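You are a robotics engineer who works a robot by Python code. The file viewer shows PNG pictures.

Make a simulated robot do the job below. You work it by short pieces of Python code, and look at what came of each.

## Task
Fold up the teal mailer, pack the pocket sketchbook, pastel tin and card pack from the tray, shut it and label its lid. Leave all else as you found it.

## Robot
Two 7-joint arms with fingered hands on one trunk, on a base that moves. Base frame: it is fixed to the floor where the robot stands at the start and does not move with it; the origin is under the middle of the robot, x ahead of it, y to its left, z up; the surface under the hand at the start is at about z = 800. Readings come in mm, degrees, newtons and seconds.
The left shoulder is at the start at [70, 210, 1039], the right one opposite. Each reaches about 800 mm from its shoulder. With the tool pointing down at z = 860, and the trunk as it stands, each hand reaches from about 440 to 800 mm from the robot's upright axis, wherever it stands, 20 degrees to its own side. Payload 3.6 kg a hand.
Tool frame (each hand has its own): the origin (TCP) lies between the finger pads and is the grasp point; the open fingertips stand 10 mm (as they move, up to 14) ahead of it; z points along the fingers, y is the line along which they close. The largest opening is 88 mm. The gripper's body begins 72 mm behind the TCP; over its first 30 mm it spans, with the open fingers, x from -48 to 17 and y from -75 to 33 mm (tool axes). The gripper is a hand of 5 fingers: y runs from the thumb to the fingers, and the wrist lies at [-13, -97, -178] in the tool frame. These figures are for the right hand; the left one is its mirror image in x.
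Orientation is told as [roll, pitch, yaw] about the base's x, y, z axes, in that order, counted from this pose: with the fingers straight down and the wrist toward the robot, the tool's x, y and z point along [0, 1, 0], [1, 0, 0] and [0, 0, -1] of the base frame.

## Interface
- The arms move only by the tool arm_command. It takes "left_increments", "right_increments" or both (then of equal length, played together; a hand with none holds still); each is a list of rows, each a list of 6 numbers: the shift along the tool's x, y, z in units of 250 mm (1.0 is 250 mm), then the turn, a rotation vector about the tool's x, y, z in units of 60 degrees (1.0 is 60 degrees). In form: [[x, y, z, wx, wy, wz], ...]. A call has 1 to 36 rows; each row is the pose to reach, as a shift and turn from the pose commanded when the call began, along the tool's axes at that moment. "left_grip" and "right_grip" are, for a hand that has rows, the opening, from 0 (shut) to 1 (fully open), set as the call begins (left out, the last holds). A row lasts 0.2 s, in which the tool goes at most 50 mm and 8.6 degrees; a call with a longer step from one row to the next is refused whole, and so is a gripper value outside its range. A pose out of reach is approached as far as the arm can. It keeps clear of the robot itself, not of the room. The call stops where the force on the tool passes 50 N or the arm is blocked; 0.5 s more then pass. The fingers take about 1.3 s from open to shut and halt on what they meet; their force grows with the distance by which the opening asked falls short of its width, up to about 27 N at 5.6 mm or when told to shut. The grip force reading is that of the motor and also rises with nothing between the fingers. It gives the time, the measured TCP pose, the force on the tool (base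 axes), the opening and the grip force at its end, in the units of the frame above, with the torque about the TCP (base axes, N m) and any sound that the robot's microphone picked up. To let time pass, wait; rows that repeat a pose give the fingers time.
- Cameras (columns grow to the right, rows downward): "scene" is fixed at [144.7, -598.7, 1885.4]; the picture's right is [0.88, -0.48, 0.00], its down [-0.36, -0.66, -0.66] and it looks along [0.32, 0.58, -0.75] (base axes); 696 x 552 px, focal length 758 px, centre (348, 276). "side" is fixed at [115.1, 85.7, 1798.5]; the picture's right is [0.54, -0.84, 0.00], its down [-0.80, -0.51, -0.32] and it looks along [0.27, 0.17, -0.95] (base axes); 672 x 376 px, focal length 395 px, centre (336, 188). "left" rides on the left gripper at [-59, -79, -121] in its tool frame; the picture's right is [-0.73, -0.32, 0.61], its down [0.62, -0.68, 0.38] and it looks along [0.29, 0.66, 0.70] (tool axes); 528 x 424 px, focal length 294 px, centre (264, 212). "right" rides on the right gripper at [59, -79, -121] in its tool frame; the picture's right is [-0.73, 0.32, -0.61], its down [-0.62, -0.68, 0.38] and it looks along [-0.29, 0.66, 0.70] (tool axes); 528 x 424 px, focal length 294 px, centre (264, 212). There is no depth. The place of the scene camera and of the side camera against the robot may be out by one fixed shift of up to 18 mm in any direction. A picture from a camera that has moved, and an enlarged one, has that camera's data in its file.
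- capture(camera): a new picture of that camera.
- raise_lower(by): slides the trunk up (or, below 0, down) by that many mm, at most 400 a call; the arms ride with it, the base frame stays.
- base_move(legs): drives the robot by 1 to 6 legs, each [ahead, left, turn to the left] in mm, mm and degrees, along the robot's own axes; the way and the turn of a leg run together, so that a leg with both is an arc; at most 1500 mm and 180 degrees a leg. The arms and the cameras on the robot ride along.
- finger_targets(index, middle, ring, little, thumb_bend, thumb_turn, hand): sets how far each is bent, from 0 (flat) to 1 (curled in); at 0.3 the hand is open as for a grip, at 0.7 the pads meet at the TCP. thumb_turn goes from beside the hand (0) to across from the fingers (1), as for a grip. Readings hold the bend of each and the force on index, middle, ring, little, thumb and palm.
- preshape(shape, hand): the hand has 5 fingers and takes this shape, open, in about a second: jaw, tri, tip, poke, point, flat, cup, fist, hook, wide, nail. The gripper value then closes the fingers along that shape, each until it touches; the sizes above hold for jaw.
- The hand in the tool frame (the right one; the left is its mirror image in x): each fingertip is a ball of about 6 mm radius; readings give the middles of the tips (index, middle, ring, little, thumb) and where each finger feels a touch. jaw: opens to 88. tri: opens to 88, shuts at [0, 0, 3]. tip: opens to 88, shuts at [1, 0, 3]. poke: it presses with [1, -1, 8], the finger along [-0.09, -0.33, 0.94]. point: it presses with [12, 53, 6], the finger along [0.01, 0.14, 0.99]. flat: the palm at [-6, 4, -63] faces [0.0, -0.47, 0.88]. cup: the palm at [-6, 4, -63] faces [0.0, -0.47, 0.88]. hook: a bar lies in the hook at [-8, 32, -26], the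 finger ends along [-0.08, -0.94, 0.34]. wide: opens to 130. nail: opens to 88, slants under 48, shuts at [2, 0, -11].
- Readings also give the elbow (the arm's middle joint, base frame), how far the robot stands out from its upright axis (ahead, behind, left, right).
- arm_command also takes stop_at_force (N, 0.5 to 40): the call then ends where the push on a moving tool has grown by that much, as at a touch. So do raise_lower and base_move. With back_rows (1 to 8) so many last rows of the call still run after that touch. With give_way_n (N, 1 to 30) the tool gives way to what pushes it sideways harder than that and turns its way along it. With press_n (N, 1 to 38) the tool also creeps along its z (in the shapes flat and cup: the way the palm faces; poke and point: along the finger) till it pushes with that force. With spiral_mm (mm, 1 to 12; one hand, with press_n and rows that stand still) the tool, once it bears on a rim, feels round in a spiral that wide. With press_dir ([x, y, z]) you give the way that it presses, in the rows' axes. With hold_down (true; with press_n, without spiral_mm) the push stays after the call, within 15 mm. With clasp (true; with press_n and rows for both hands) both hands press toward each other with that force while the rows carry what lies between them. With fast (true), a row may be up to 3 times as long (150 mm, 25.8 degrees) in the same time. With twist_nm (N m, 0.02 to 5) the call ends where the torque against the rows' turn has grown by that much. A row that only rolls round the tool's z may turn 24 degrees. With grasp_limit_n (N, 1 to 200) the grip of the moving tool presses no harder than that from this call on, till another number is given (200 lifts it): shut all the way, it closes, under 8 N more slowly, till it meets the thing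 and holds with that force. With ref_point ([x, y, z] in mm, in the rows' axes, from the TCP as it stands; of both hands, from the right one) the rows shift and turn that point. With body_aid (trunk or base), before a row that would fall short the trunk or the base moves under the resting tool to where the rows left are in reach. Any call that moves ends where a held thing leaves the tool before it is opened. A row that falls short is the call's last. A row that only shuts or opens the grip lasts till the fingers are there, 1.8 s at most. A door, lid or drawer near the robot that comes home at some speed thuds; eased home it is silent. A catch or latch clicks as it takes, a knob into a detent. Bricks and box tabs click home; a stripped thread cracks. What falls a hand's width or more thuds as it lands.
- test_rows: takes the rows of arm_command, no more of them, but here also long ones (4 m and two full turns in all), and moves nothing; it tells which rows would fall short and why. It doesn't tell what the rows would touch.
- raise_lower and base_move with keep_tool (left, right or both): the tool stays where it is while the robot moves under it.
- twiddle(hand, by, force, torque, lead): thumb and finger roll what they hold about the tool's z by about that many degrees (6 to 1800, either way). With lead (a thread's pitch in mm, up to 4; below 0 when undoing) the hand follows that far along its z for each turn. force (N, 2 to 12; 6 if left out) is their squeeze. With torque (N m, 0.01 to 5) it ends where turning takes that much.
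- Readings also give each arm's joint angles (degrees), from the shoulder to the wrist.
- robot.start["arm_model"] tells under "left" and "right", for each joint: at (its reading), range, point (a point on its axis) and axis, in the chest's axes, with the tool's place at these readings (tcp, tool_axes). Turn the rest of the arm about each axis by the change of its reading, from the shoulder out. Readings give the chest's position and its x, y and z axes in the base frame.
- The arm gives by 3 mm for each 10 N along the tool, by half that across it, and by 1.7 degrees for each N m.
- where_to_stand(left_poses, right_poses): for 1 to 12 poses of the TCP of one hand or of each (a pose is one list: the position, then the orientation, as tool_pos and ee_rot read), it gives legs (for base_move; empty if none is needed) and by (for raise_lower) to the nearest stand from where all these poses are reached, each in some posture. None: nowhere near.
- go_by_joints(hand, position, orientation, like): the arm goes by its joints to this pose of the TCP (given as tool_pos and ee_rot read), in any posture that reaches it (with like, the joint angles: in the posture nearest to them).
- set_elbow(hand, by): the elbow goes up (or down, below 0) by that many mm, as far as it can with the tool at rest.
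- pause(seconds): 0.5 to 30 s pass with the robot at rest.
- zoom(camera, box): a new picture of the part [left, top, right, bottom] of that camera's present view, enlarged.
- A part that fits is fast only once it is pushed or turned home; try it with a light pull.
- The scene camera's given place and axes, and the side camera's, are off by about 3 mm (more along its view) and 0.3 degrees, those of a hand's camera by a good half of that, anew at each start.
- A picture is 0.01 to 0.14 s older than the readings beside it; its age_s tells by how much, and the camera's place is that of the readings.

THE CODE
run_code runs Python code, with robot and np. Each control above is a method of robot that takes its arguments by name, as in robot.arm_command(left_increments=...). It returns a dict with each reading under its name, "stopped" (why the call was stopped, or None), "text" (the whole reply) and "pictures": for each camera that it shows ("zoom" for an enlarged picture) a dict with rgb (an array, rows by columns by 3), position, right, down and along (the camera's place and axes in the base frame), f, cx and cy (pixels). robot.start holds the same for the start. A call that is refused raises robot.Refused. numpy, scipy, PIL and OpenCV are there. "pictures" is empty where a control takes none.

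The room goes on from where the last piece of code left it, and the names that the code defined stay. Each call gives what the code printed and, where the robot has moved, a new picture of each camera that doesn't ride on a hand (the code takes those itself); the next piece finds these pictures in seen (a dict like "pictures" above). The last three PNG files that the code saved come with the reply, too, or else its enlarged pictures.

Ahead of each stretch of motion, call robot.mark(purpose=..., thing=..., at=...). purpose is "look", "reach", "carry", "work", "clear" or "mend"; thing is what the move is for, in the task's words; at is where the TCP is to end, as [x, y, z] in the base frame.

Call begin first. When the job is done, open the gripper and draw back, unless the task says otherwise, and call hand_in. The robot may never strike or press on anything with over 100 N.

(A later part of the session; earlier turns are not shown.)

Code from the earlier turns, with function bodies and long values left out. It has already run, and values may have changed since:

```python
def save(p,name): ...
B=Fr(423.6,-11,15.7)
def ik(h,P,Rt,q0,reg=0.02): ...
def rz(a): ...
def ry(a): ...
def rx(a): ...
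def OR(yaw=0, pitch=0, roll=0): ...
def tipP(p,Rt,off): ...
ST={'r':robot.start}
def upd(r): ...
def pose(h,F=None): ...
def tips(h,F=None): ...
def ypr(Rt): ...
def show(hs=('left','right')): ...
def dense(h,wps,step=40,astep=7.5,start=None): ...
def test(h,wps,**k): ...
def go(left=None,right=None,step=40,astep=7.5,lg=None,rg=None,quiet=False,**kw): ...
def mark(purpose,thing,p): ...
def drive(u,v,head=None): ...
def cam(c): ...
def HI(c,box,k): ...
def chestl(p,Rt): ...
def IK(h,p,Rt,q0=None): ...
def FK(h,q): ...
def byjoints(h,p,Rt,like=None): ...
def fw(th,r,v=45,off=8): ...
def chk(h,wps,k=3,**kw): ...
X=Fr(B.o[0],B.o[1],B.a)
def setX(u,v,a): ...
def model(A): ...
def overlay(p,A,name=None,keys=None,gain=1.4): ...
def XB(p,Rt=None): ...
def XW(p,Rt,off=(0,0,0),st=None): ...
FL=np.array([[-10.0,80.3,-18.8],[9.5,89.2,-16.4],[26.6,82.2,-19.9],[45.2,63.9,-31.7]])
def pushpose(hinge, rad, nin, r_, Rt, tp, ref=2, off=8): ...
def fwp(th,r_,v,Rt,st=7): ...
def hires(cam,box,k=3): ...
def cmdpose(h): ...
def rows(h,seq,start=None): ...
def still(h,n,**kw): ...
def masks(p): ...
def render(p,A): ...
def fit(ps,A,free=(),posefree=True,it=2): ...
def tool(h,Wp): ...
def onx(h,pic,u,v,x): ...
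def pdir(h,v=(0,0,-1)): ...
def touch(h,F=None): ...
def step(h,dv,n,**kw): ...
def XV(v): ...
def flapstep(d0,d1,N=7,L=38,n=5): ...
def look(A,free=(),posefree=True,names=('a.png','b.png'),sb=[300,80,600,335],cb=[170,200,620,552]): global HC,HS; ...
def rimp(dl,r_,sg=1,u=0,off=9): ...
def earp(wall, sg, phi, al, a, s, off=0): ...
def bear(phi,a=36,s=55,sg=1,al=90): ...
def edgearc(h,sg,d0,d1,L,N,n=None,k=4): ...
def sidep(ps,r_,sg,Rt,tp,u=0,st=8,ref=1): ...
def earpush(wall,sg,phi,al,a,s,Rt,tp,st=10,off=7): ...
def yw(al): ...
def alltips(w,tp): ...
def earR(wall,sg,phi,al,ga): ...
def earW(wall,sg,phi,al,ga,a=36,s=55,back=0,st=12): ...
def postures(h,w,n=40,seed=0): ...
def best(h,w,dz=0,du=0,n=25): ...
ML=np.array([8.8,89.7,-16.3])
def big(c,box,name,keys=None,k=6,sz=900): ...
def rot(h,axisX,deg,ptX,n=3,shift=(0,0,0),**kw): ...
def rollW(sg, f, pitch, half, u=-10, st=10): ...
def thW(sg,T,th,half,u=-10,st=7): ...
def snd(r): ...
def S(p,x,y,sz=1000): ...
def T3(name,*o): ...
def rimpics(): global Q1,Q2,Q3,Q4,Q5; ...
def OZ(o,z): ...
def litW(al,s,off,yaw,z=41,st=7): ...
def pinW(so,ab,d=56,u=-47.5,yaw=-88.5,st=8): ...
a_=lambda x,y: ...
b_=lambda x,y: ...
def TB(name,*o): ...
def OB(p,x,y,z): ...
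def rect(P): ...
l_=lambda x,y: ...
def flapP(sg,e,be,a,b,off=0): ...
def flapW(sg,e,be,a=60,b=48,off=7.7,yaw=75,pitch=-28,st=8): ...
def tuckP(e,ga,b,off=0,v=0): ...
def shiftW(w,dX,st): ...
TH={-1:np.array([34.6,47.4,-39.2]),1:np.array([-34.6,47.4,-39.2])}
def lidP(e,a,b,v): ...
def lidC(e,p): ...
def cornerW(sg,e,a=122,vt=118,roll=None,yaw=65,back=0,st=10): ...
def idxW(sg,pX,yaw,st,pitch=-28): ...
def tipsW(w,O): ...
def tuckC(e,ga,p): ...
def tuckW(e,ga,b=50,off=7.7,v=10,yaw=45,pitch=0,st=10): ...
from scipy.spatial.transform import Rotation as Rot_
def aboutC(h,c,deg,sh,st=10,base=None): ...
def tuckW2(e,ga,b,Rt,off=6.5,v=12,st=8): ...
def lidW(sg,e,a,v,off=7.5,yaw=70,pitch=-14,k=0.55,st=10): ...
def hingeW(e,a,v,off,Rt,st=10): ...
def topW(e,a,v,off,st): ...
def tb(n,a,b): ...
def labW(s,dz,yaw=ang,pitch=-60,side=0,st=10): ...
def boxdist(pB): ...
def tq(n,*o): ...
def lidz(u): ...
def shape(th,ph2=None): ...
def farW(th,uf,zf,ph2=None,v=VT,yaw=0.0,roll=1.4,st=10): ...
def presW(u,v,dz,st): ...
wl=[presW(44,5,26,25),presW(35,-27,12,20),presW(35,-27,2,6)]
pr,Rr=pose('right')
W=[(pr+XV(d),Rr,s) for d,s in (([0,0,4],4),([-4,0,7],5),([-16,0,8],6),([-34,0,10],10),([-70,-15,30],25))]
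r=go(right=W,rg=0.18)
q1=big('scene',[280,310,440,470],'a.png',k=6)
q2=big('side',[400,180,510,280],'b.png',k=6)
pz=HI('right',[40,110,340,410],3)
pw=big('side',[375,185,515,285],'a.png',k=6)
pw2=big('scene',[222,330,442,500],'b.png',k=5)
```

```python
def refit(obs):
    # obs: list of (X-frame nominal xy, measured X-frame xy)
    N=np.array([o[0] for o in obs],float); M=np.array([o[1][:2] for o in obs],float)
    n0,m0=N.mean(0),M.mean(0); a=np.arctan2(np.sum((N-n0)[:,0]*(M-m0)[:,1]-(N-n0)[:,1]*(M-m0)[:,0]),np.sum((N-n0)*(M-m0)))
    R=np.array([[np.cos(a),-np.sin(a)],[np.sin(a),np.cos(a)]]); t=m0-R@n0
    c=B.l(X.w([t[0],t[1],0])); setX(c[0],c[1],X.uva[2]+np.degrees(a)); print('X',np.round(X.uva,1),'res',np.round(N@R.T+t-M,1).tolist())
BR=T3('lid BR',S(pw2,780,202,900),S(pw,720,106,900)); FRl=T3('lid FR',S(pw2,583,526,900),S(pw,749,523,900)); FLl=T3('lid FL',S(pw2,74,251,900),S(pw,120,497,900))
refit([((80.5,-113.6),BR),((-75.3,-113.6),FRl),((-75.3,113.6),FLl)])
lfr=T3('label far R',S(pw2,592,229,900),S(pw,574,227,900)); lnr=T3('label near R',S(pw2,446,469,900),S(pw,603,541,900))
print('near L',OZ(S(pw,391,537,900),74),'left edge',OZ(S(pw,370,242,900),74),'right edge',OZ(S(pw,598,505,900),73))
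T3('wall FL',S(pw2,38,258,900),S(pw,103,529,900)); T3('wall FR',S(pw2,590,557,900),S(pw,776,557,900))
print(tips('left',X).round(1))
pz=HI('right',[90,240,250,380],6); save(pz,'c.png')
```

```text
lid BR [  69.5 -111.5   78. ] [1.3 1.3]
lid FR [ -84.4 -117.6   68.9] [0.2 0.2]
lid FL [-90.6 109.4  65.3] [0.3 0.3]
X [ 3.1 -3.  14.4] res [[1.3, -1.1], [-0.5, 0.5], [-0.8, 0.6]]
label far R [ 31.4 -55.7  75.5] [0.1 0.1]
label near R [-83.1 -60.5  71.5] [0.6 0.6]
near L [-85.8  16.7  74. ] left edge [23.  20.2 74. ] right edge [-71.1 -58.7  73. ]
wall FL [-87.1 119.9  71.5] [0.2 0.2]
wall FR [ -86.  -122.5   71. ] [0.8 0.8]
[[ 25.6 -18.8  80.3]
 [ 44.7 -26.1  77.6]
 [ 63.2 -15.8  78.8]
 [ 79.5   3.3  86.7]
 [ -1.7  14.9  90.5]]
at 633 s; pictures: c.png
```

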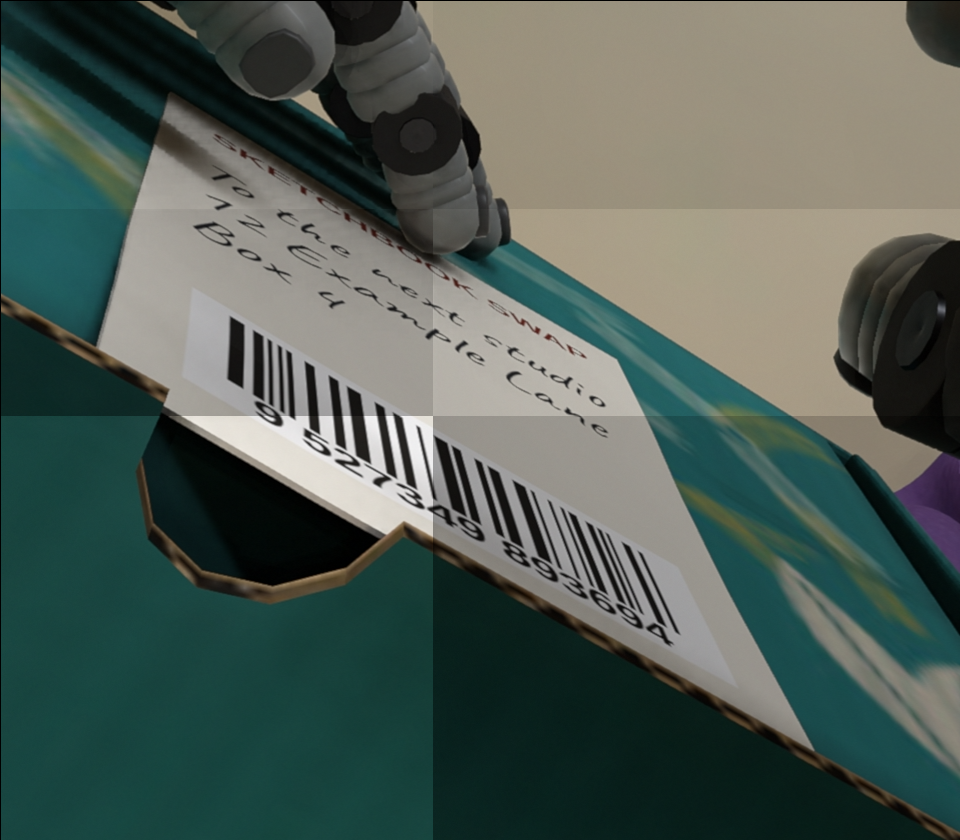

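```python
pl,Rl=pose('left'); 
s=np.array([np.cos(np.radians(-85)),np.sin(np.radians(-85)),0]); R0l=OR(-85,-12)
cand=[Rot_.from_rotvec(s*np.radians(5*g)).as_matrix()@R0l for g in (1,-1)]
Rl3=min(cand,key=lambda R:(R@(FL[0]-FL[1]))[2])
def dragW(u,v,z,st,yaw=0): return XW(np.array([u,v,z]),rz(yaw)@Rl3,ML,st=st)
wl=[(pl+[0,0,10],Rl,5),dragW(22,-23,89,12),dragW(22,-23,82,4)]
print(tipsW(wl[-1],np.vstack([FL,TH[1]])).round(1))
mark('mend','label',wl[-1][0])
r=go(left=wl)
r=still('left',4,press_n=2.5,press_dir=pdir('left')); print(touch('left'))
p,Rt=pose('left')
r=step('left',XV([10,0,0]),4,press_n=2.5,press_dir=pdir('left')); print(touch('left'))
pw=big('side',[375,185,515,285],'a.png',k=6)
```

```text
[[  2.5 -15.   80.9]
 [ 22.7 -22.4  82.1]
 [ 38.8 -13.4  85.5]
 [ 54.8   8.4  94.8]
 [-26.3  19.1  91.8]]
t 635.1 stopped: None
left tcp [-1.3 59.6 47.5] ypr [-70.9 -10.8   4.6] F [0.2 0.  3.2] gap 0.1 ff [0.0, 2.3, 0.2, 0.0, 0.0, 0.1] q [  94   30 -126   87  -38   13  122]
t 636.6 stopped: None
left tcp [-1.3 60.6 44.9] ypr [-71.  -10.5   4.5] F [-1.2  1.1 -0.4] gap 0.1 ff [0.0, 0.0, 0.0, 0.0, 0.0, 0.1] q [  95   29 -126   87  -38   13  122]
[]
t 637.8 stopped: None
left tcp [ 6.3 61.1 43.3] ypr [-71.2 -10.7   4.5] F [-0.6 -0.3  1.8] gap 0.1 ff [0.1, 1.6, 0.1, 0.0, 0.0, 0.1] q [  93   29 -124   84  -38   15  120]
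[None, [33.7, -23.1, 73.2], None, None, None]
at 638 s; pictures: scene, side, a.png
```

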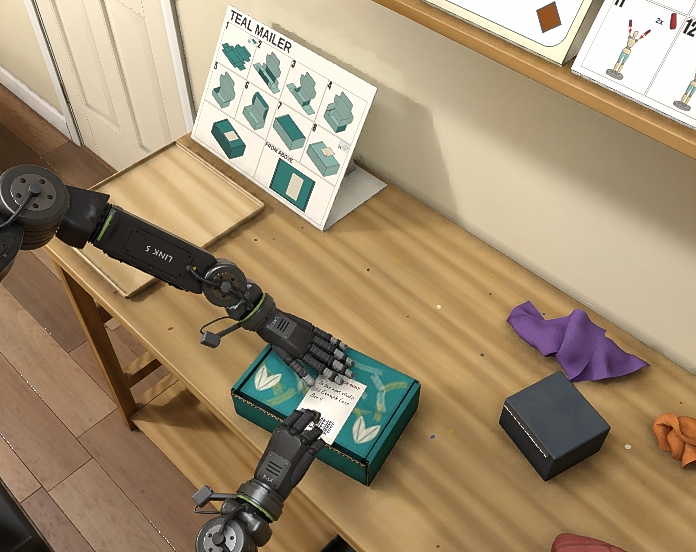

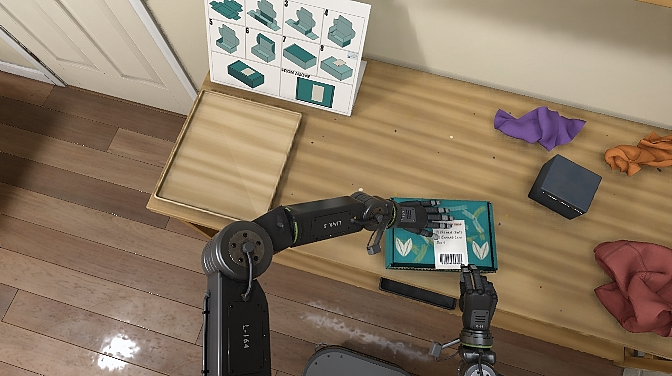

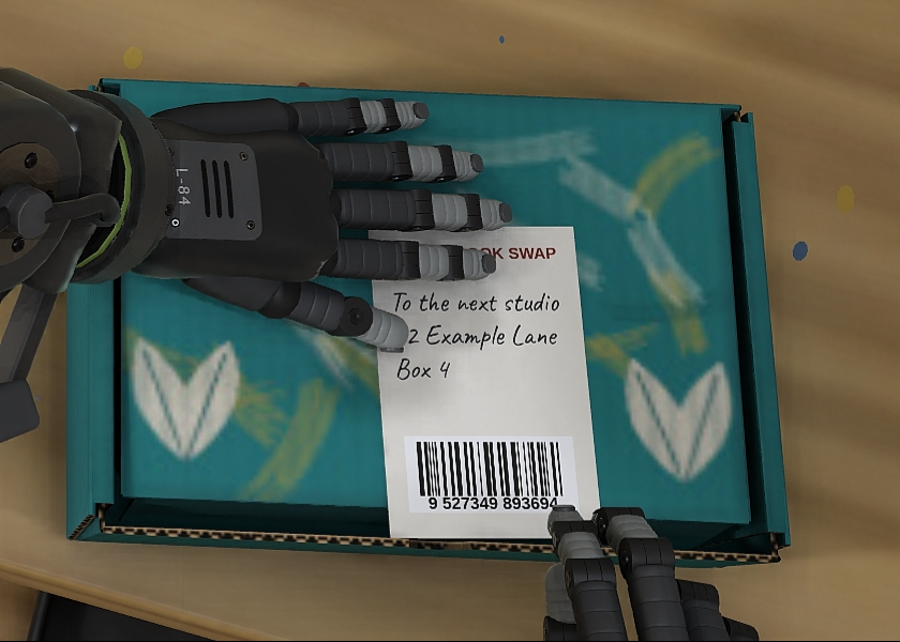

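```python
pl,Rl=pose('left')
wl=[(pl+[0,0,9],Rl,5),dragW(17,-23,87,10),dragW(17,-23,79,4)]
r=go(left=wl,quiet=True)
r=still('left',4,press_n=5,press_dir=pdir('left')); print(touch('left'))
r=step('left',XV([10,0,0]),4,press_n=5,press_dir=pdir('left')); print(touch('left'))
pw=big('side',[375,185,515,285],'a.png',k=6)
```

```text
t 641.0 stopped: None
left tcp [-8.1 56.7 40. ] ypr [-71.4 -12.3   5.2] F [1.  0.6 3.1] gap 0.1 ff [0.4, 2.5, 0.0, 0.0, 0.0, 0.0] q [  93   31 -125   88  -38   11  120]
[[-1.2, -15.7, 73.3], [18.2, -22.2, 72.8], None, None, None]
t 642.5 stopped: None
left tcp [ 2.9 59.2 42.4] ypr [-71.9 -12.7   5.3] F [-1.9 -0.2  4.7] gap 80.6 ff [0.5, 3.8, 0.0, 0.1, 0.1, 0.1] q [  91   31 -122   85  -38   14  118]
[[8.9, -14.7, 75.2], [26.4, -23.0, 74.7], None, None, None]
at 642 s; pictures: scene, side, a.png
```

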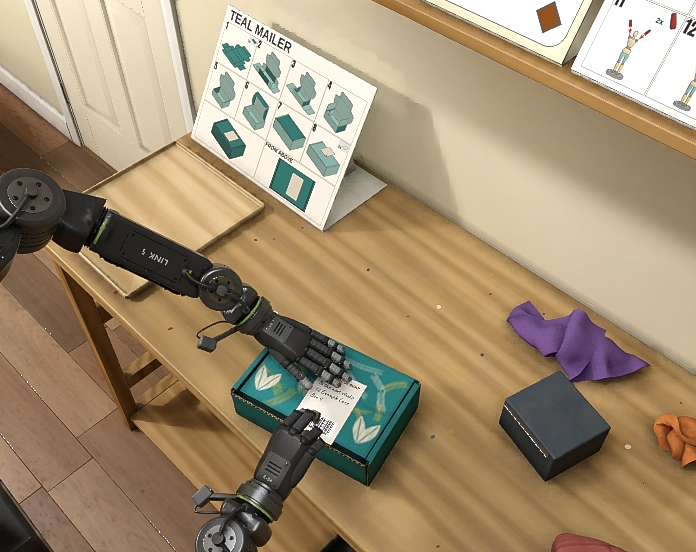

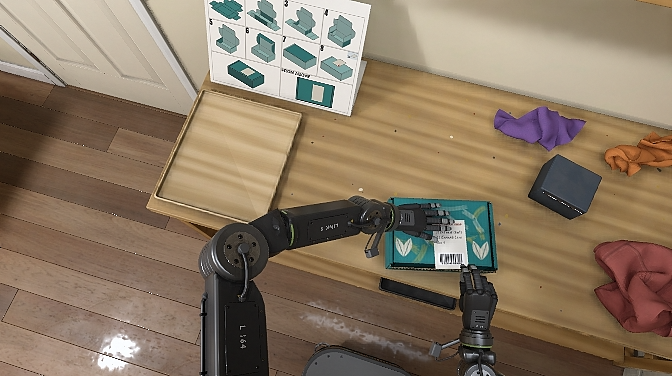

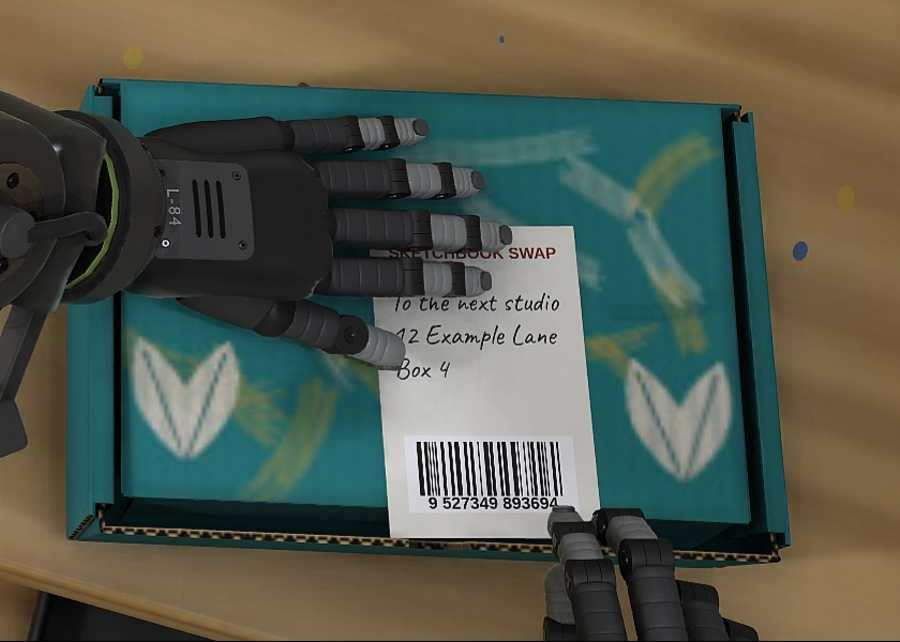

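```python
pz=HI('right',[90,240,250,380],6); save(pz,'c.png'); print(pz['rgb'].shape, X.l(pz['position']).round(1))
def onu(p,x,y,u):
    o=X.l(p['position']); d=np.array(p['along'])+(x-p['cx'])/p['f']*np.array(p['right'])+(y-p['cy'])/p['f']*np.array(p['down']); d=X.R.T@d
    return (o+d*(u-o[0])/d[0]).round(1)
pw3=big('side',[420,250,470,280],'a.png',k=6)
pL=cam('left'); save(pL,'b.png')
print('notch L outer',onu(pz,160,398,-88),'R outer',onu(pz,405,538,-88),'bottom outer',onu(pz,272,603,-87.2),'bottom inner',onu(pz,272,585,-84.2))
print('label edge',onu(pz,165,412,-85),onu(pz,380,535,-84.5))
```

```text
(840, 960, 3) [-240.8   27.7  120. ]
notch L outer [-88.    9.5  75.6] R outer [-88.  -13.2  75.4] bottom outer [-87.2  -7.6  66.2] bottom inner [-84.2  -7.4  66.3]
label edge [-85.    8.1  74. ] [-84.5 -12.2  73.7]
at 642 s; pictures: c.png, a.png, b.png
```

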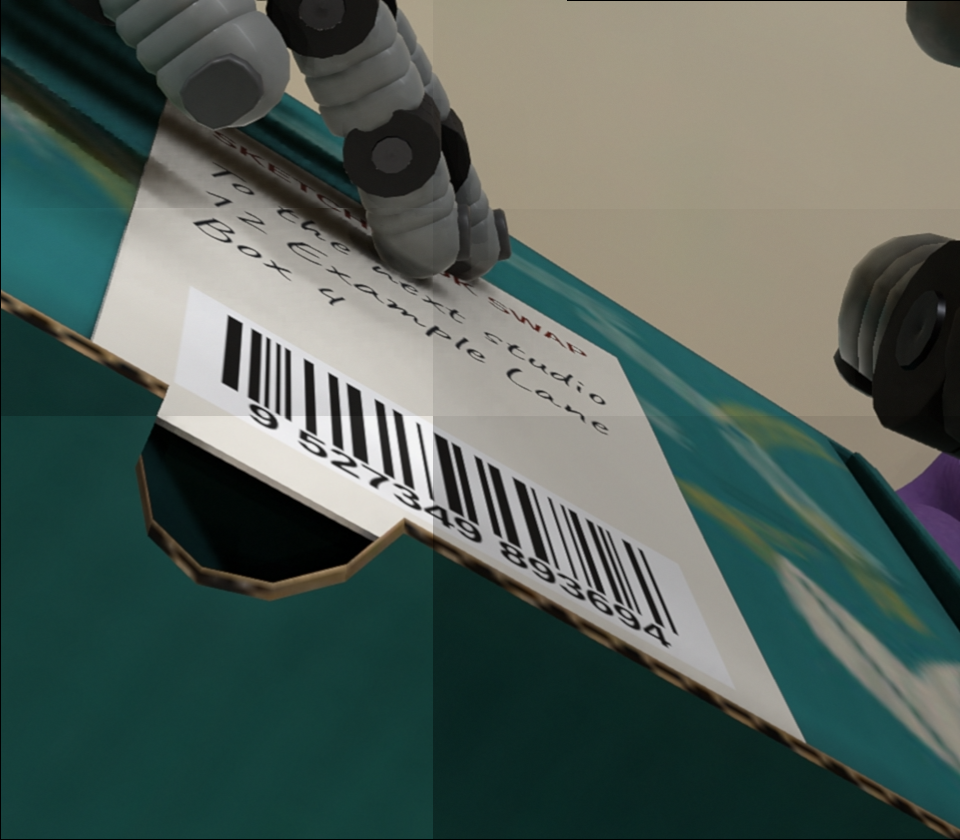

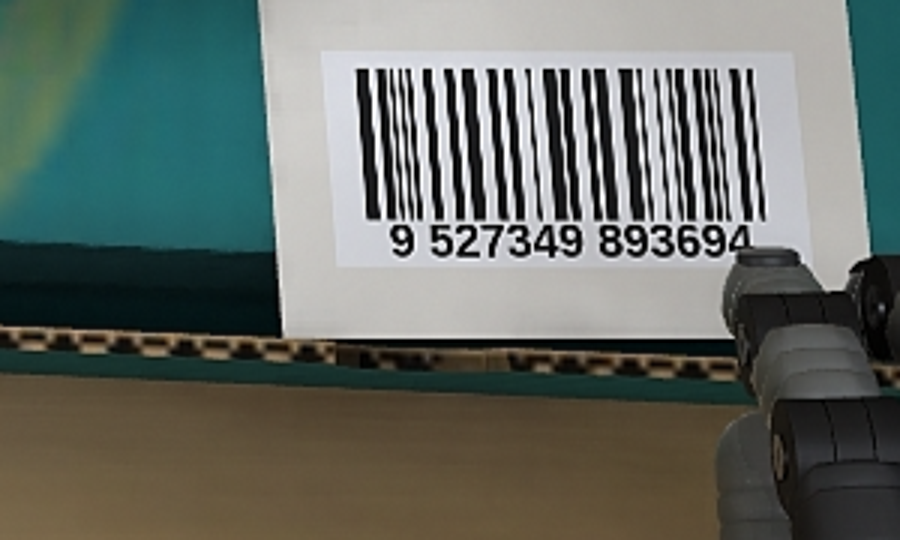

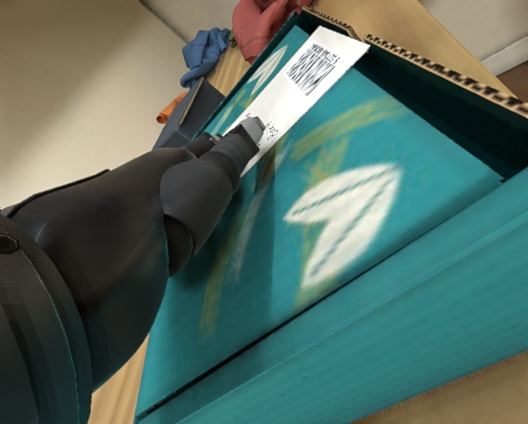

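```python
THt=np.array(ST['r']['right_fingertips'])[4]; print(THt)
Rn=OR(0,-55)
def thW(u,v,z,st,Rt=None): return XW(np.array([u,v,z]),Rn if Rt is None else Rt,THt,st=st)
W=[thW(-116,-12,90,20),thW(-104,-2,72,12),thW(-96,-2,70.5,5)]
print(tips('right',X)[4]); test('right',W)
mark('mend','label',W[-1][0])
r=go(right=W); print(tips('right',X).round(1))
pz=HI('right',[150,220,290,350],6); save(pz,'a.png'); pL=HI('left',[290,0,450,120],6); save(pL,'b.png'); big('side',[420,245,480,290],'c.png',k=6)
```

```text
[  0.2 -15.6   1.8]
[-103.72723783  -33.0297556   112.48583732]
right 6 every row is in reach
right fingertips at the last pose, as now bent (base frame): [[357.0, -46.0, 894.0], [363.0, -58.0, 894.0], [324.0, -96.0, 907.0], [325.0, -107.0, 909.0], [344.0, -61.0, 871.0]]
t 644.4 stopped: None
right tcp [-83.  -25.6  83.3] ypr [ 13.9 -55.1   0.2] F [ 0.2 -0.6 -0.6] gap 17.4 ff [0.0, 0.1, 0.0, 0.0, 0.1, 0.0] q [ 27  39 -74 121 -57 -61  92]
[[ -77.4    6.7   92.6]
 [ -78.2   -8.1   92.8]
 [-131.3  -21.2  105.7]
 [-136.5  -31.5  107.6]
 [ -96.5   -0.2   69.5]]
at 644 s; pictures: scene, side, a.png, b.png, c.png
```

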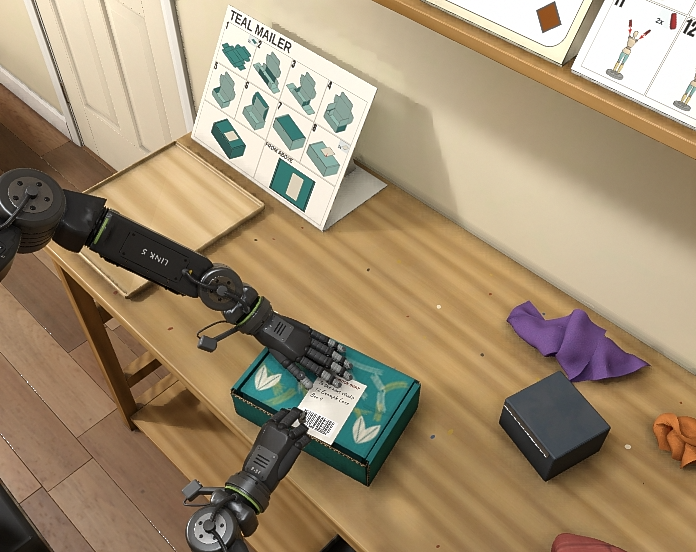

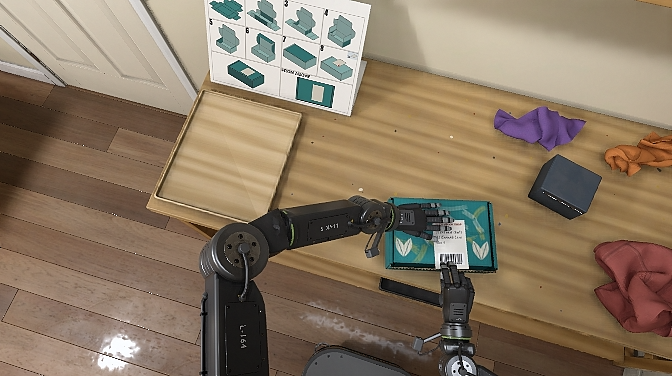

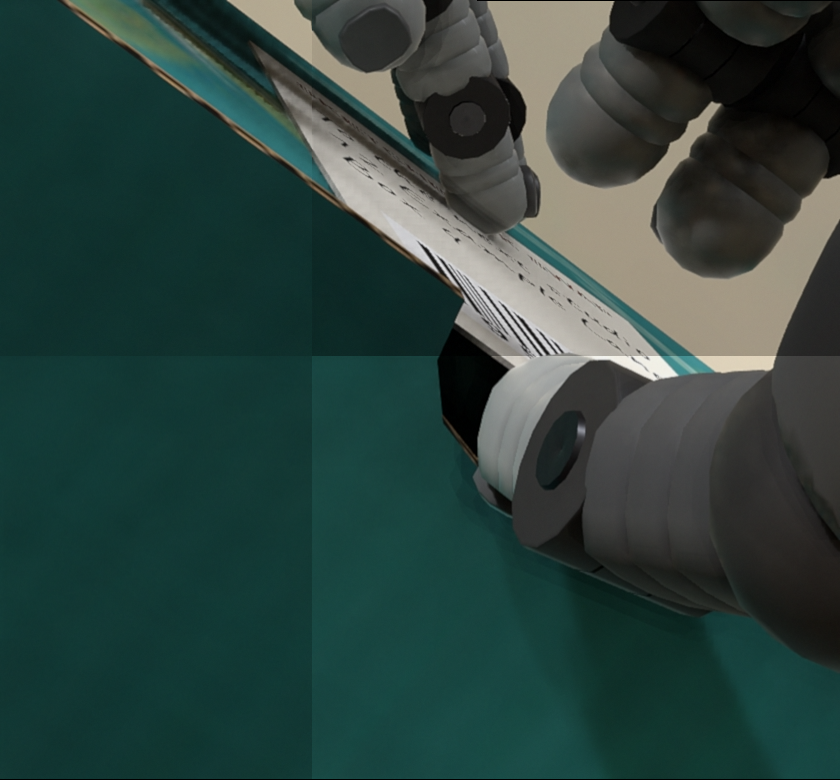

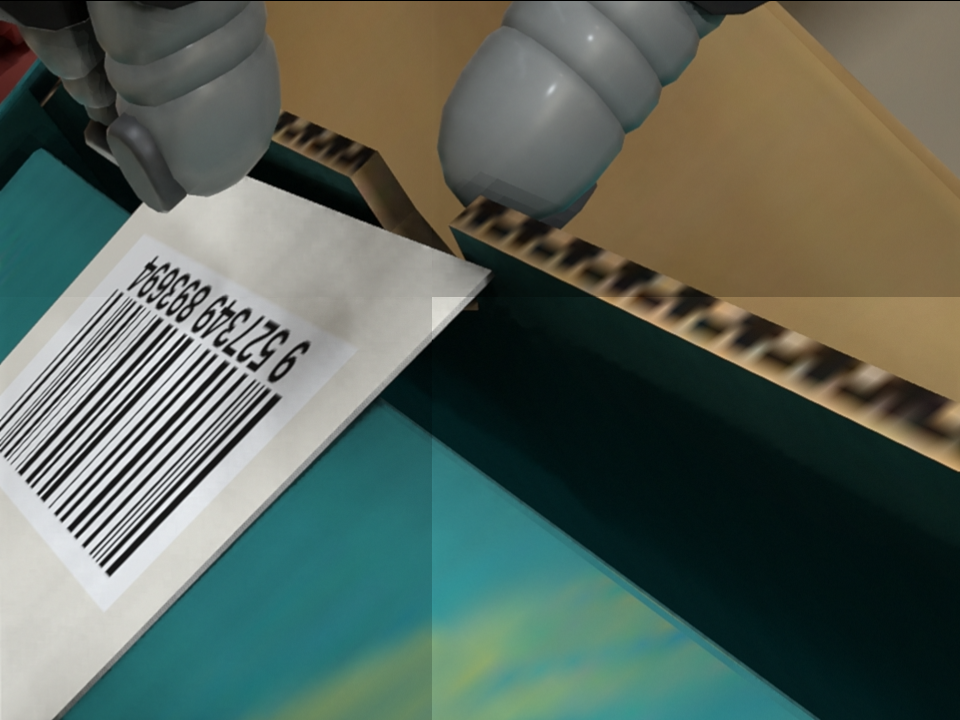

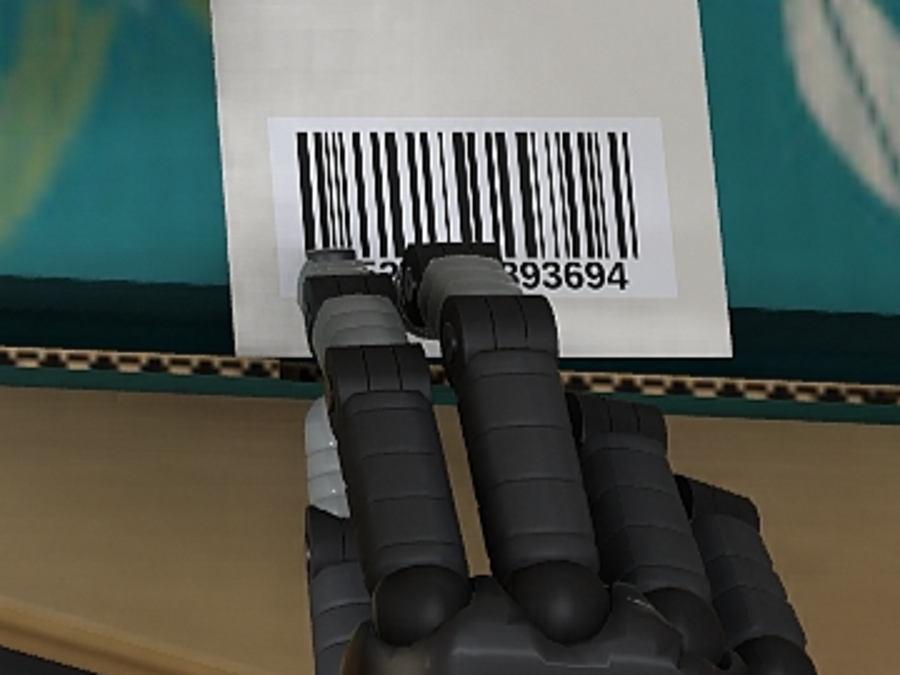

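```python
THt=np.array(ST['r']['right_fingertips'])[4]
W=[thW(-92,-2,70.3,3),thW(-89.3,-2,70.6,1.5),thW(-88,-2,73,1.5),thW(-86.5,-2,77,2),thW(-85,-2,81,2)]
r=go(right=W,stop_at_force=5); snd(r); print(tips('right',X).round(1)[4],touch('right')); show(('left',))
pz=HI('right',[150,220,290,350],6); save(pz,'a.png'); pL=HI('left',[290,0,450,120],6); save(pL,'b.png')
```

```text
t 647.5 stopped: None
right tcp [-72.4 -24.8  95.1] ypr [ 14.3 -54.9   0.2] F [-2.3 -0.6 -3.5] gap 15.8 ff [0.1, 0.1, 0.0, 0.1, 5.0, 0.1] q [ 28  39 -73 121 -54 -59  90]
SOUND: []
[-86.7  -2.2  80.1] [None, None, None, None, [-81.7, -5.6, 73.7]]
t 647.5 stopped: None
left tcp [ 3.8 59.2 43.2] ypr [-71.4 -12.8   5.1] F [0.4 0.5 6.7] gap 80.6 ff [1.4, 4.6, 0.0, 0.0, 0.0, 0.0] q [  91   31 -122   85  -38   13  118]
at 647 s; pictures: scene, side, a.png, b.png
```

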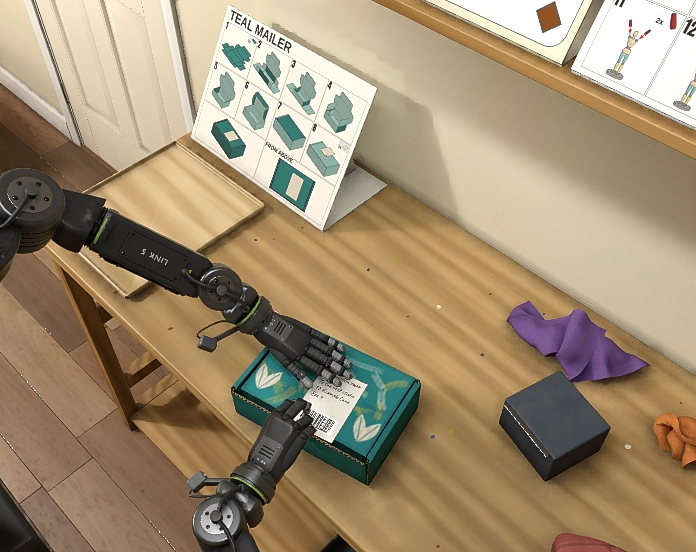

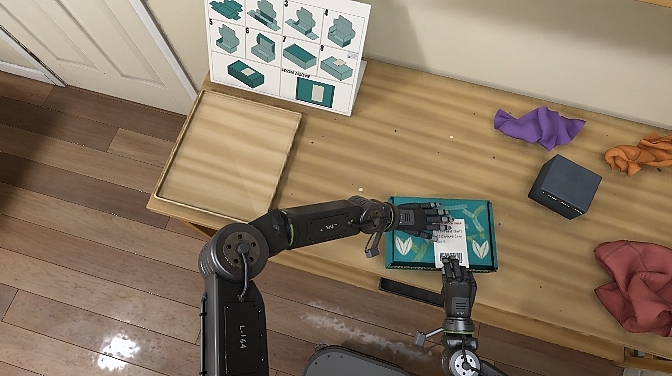

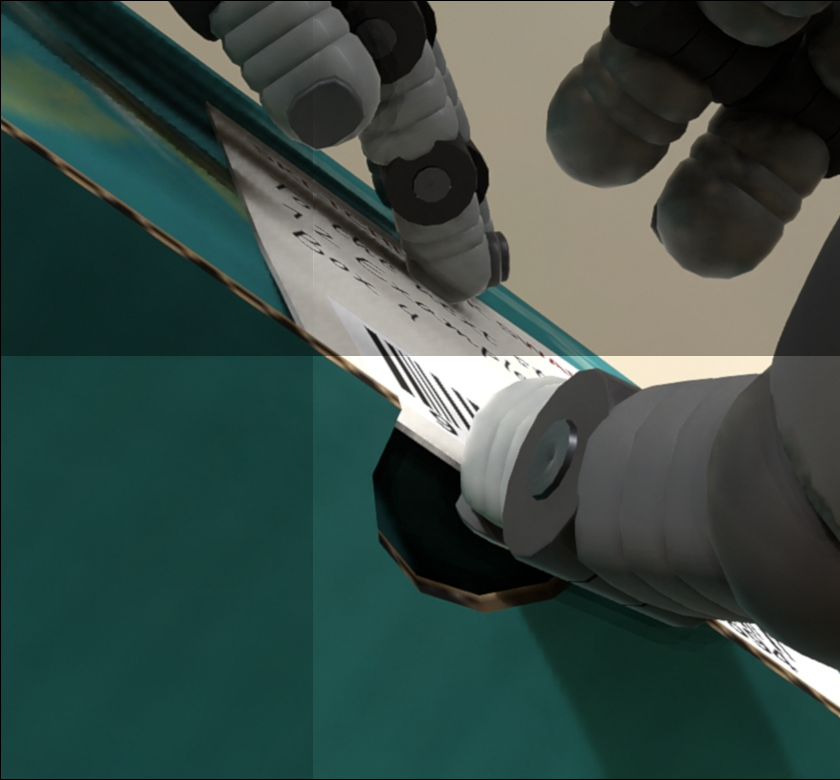

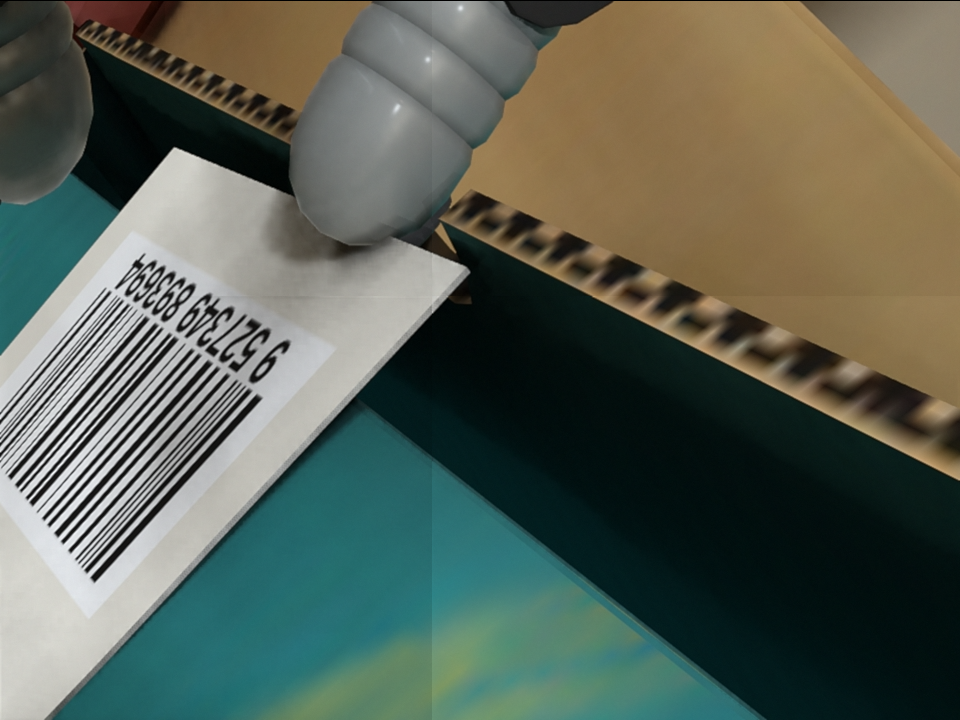

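```python
r=step('right',XV([0.8,0,6]),4); snd(r); print(tips('right',X).round(1)[4],touch('right')); show(('left',))
pz=HI('right',[150,220,290,350],6); save(pz,'a.png'); pL=HI('left',[270,0,450,130],5); save(pL,'b.png')
```

```text
t 649.0 stopped: None
right tcp [-71.8 -25.  101.5] ypr [ 14.3 -55.    0.3] F [-3.8 -1.2 -1.1] gap 15.0 ff [0.1, 0.0, 0.1, 0.0, 8.5, 0.1] q [ 29  39 -72 122 -52 -60  89]
SOUND: []
[-83.6  -2.1  89.1] [None, None, None, None, [-78.7, -4.8, 84.6]]
t 649.0 stopped: None
left tcp [ 4.1 59.4 42.8] ypr [-71.3 -12.7   5.2] F [1.9 0.7 4.2] gap 0.1 ff [0.9, 4.3, 0.1, 0.1, 0.1, 0.0] q [  91   31 -122   85  -38   13  118]
at 649 s; pictures: scene, side, a.png, b.png
```

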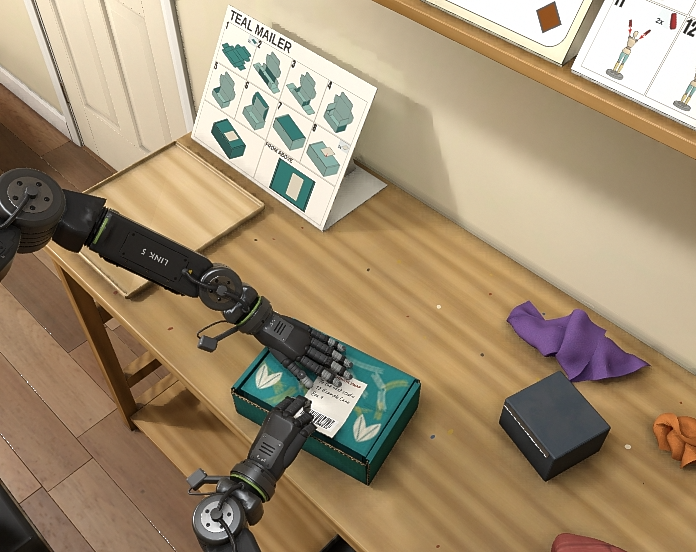

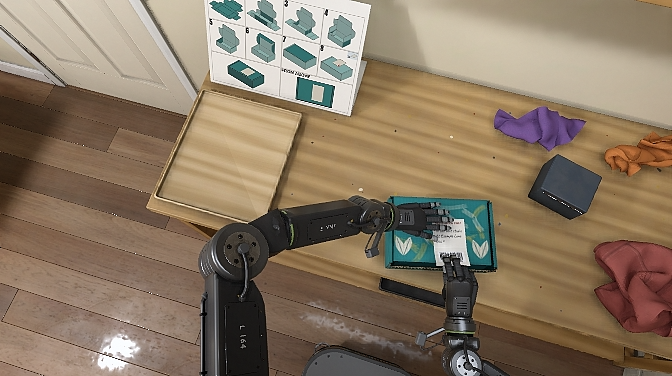

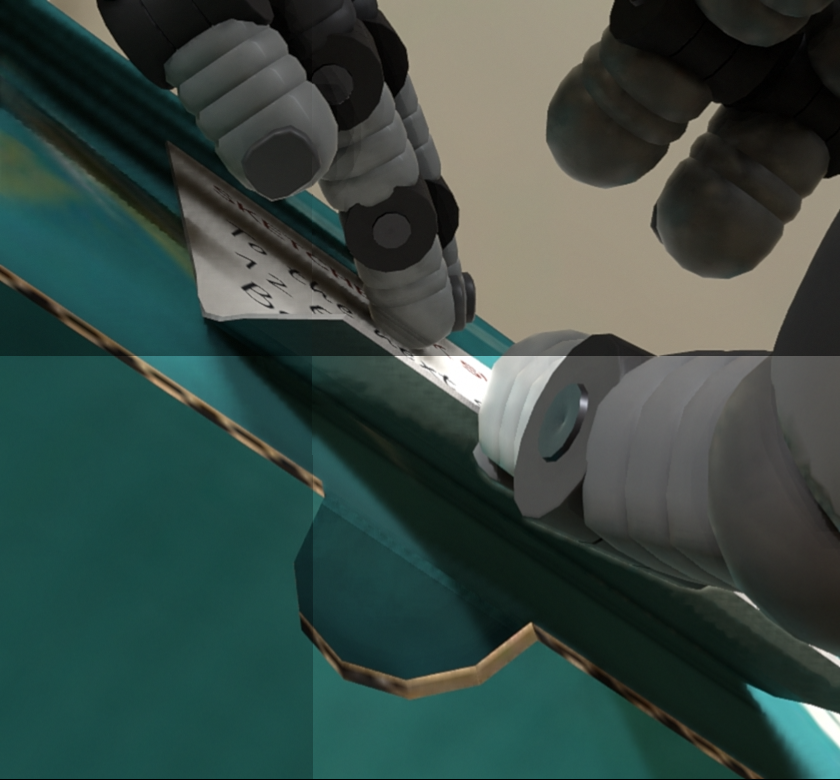

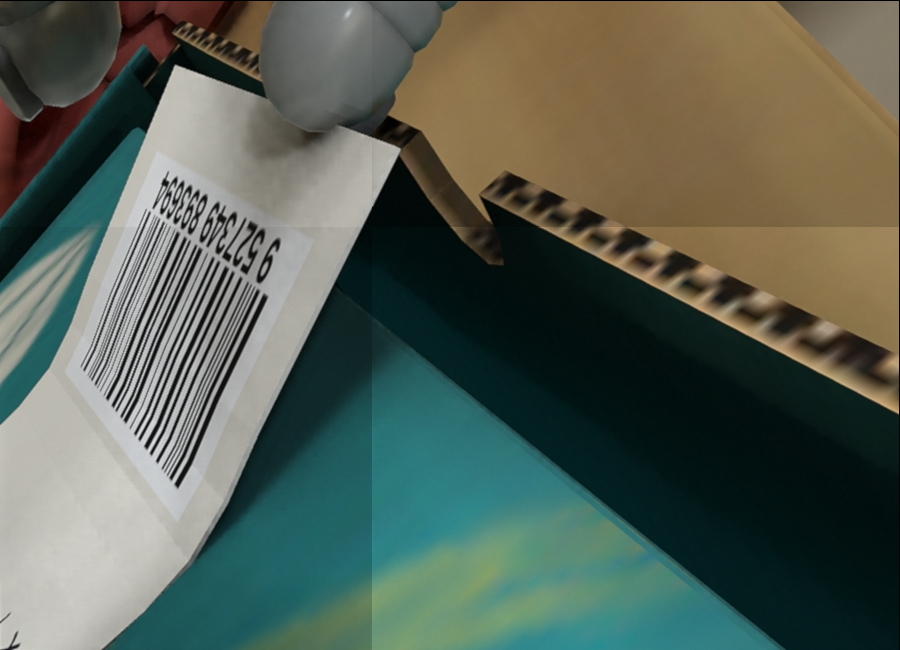

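```python
H=np.array([-44.3,-2,73.3])
W=[aboutC('right',H,-d,[0,0,0],st=3) for d in (8,16)]
for w in W: print(tipsW(w,np.array(ST['r']['right_fingertips'])[[0,4]]).round(1).tolist())
test('right',W)
s=np.array([np.cos(np.radians(-66)),np.sin(np.radians(-66)),0]); R0l=OR(-66,-20)
cand=[Rot_.from_rotvec(s*np.radians(10*g)).as_matrix()@R0l for g in (1,-1)]
Rl4=min(cand,key=lambda R:(R@(FL[0]-FL[1]))[2])
TL=np.array(ST['r']['left_fingertips']); print(TL)
def ltW(u,v,z,st): return XW(np.array([u,v,z]),Rl4,TL[4],st=st)
pl,Rl=pose('left')
wl=[(pl+XV([0,4,9]),Rl,9),ltW(-55,36,88,16),ltW(-73,30,82,10),ltW(-73,9,80,7)]
for w in wl: print(tipsW(w,np.vstack([FL[:3],TL[4]])).round().tolist())
chk('left',wl,k=2)
```

```text
[[-61.0, 4.6, 113.5], [-81.0, -2.1, 94.4]]
[[-55.2, 4.6, 115.4], [-77.7, -2.1, 99.3]]
right 6 every row is in reach
right fingertips at the last pose, as now bent (base frame): [[377.0, -36.0, 916.0], [383.0, -48.0, 917.0], [350.0, -84.0, 943.0], [351.0, -94.0, 946.0], [361.0, -52.0, 901.0]]
[[ -9.8  81.4 -20.4]
 [  8.6  88.5 -16.6]
 [ 27.4  82.7 -19.3]
 [ 46.   65.4 -30.7]
 [-33.7  48.1 -39.6]]
[[10.0, -11.0, 87.0], [31.0, -18.0, 88.0], [47.0, -9.0, 92.0], [-18.0, 23.0, 98.0]]
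[[-17.0, 12.0, 84.0], [4.0, 11.0, 88.0], [16.0, 25.0, 92.0], [-55.0, 36.0, 88.0]]
[[-35.0, 6.0, 78.0], [-14.0, 5.0, 82.0], [-2.0, 19.0, 86.0], [-73.0, 30.0, 82.0]]
[[-35.0, -15.0, 76.0], [-14.0, -16.0, 80.0], [-2.0, -2.0, 84.0], [-73.0, 9.0, 80.0]]
[ 4. 61. 47.] [  91.   31. -122.   86.  -40.   14.  120.] 0.0
[-9. 65. 49.] [  97.   32. -130.   93.  -38.    3.  122.] 0.0
[-33.  68.  44.] [  99.   32. -136.  105.  -22.  -17.  110.] 0.0
[-53.  64.  38.] [  94.   36. -132.  111.  -14.  -28.   99.] 0.0
[-60.  54.  35.] [  90.   36. -128.  112.  -10.  -29.   92.] 0.0
[-58.  44.  34.] [  87.   36. -124.  110.   -6.  -29.   86.] 0.0
at 649 s; pictures: scene, side
```

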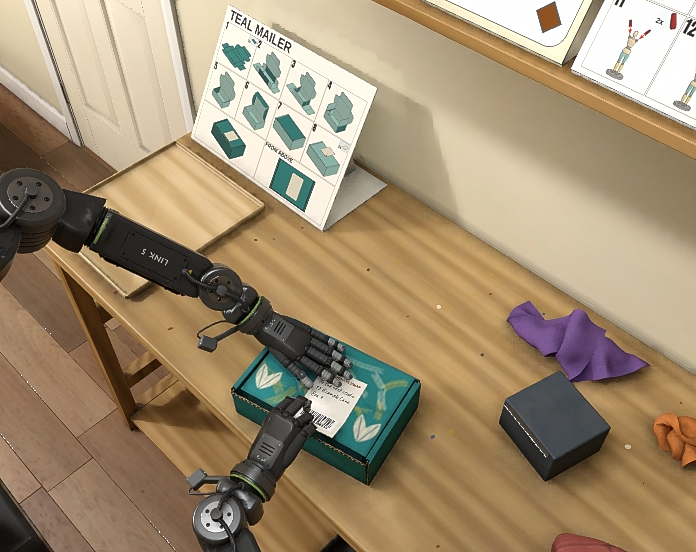

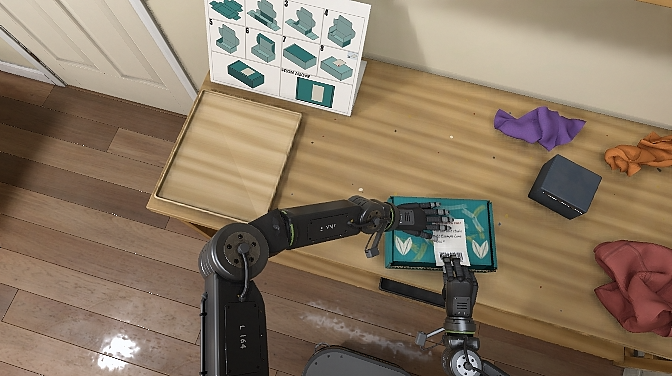

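```python
mark('mend','label',W[-1][0])
r=go(right=W,astep=4); print(tips('right',X).round(1)[4],touch('right'))
pL=HI('left',[250,0,450,150],4); save(pL,'b.png'); pz=HI('right',[130,200,290,350],5); save(pz,'a.png')
```

```text
t 650.9 stopped: None
right tcp [-62.2 -20.9 110.5] ypr [ 14.4 -38.8   0.1] F [-3.2  0.6 -1.5] gap 14.2 ff [0.0, 0.1, 0.0, 0.1, 6.1, 0.0] q [ 38  38 -70 126 -22 -67  73]
[-77.1  -0.9  99.4] [None, None, None, None, [-74.8, -4.1, 93.3]]
at 651 s; pictures: scene, side, b.png, a.png
```

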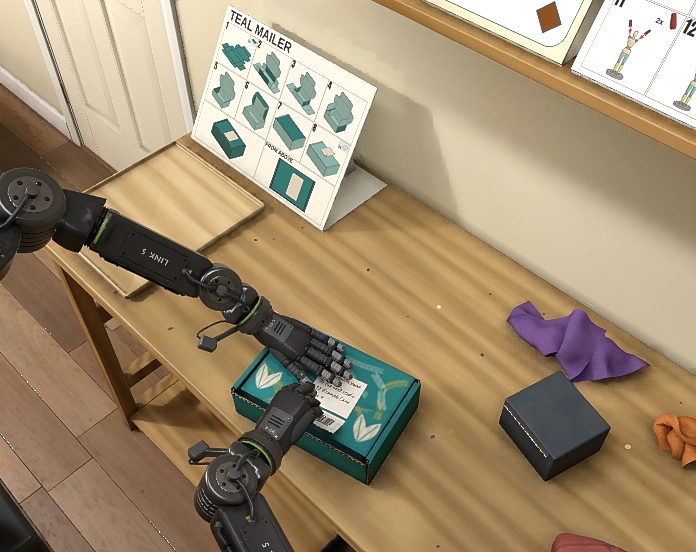

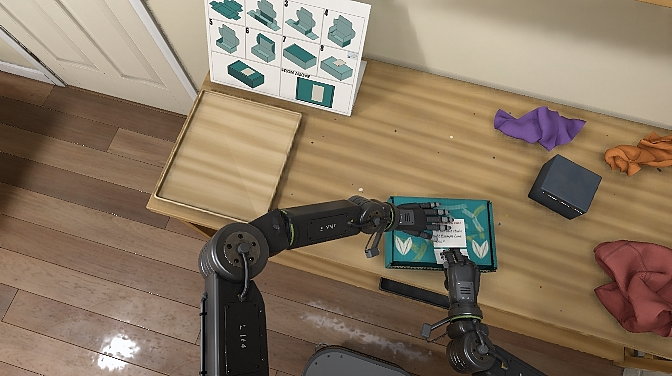

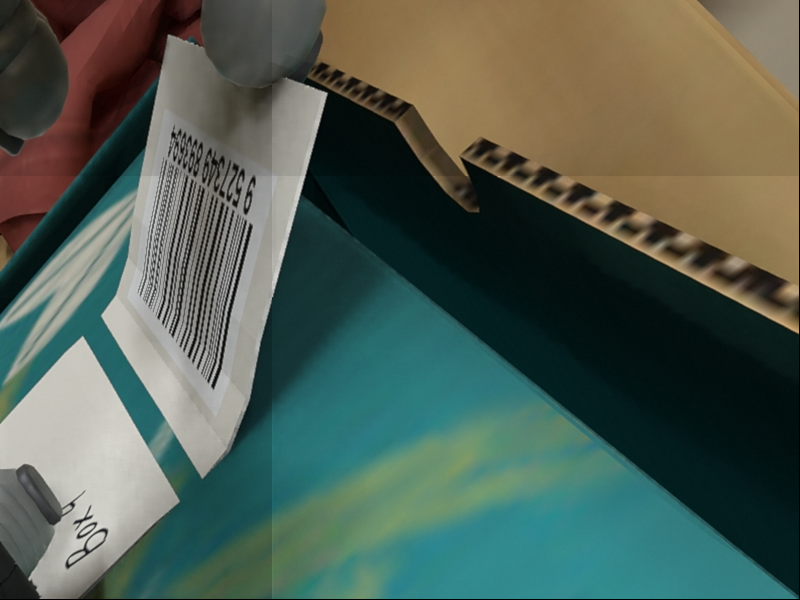

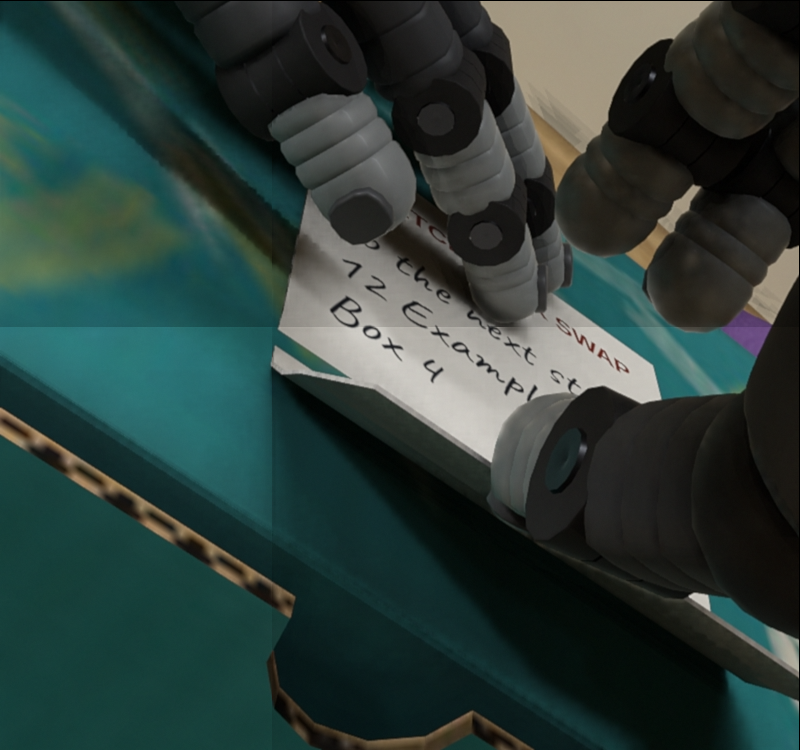

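```python
pl,Rl=pose('left')
wl=[(pl+XV([0,4,9]),Rl,9),ltW(-55,36,89,18),ltW(-73,30,83,10),ltW(-73,9,82,7),ltW(-73,8,80.5,7)]
mark('mend','label',wl[-1][0])
r=go(left=wl,stop_at_force=None) if False else go(left=wl); show(('right',)); print(tips('left',X).round(1),touch('left'),touch('right'))
pz=HI('right',[130,200,290,350],5); save(pz,'a.png'); save(cam('left'),'b.png'); big('side',[400,200,500,290],'c.png',k=6)
```

```text
t 654.0 stopped: None
left tcp [-58.3  38.8  32.1] ypr [-55.7 -19.2  11. ] F [0.4 0.4 2.9] gap 0.2 ff [1.8, 0.4, 0.0, 0.0, 0.1, 0.0] q [  96   29 -135  111  -14  -31  104]
t 654.0 stopped: None
right tcp [-61.8 -21.1 110.5] ypr [ 14.4 -38.9  -0. ] F [-0.1  0.   0.5] gap 16.2 ff [0.0, 0.0, 0.0, 0.0, 0.0, 0.1] q [ 39  39 -71 127 -21 -67  74]
[[-38.3 -16.   77.3]
 [-18.  -16.3  79.1]
 [ -3.3  -2.3  82.1]
 [  4.6  23.1  90.4]
 [-75.4   9.2  78.6]] [[-37.1, -15.1, 73.2], [-16.4, -16.0, 72.8], None, None, None] []
at 654 s; pictures: scene, side, a.png, b.png, c.png
```

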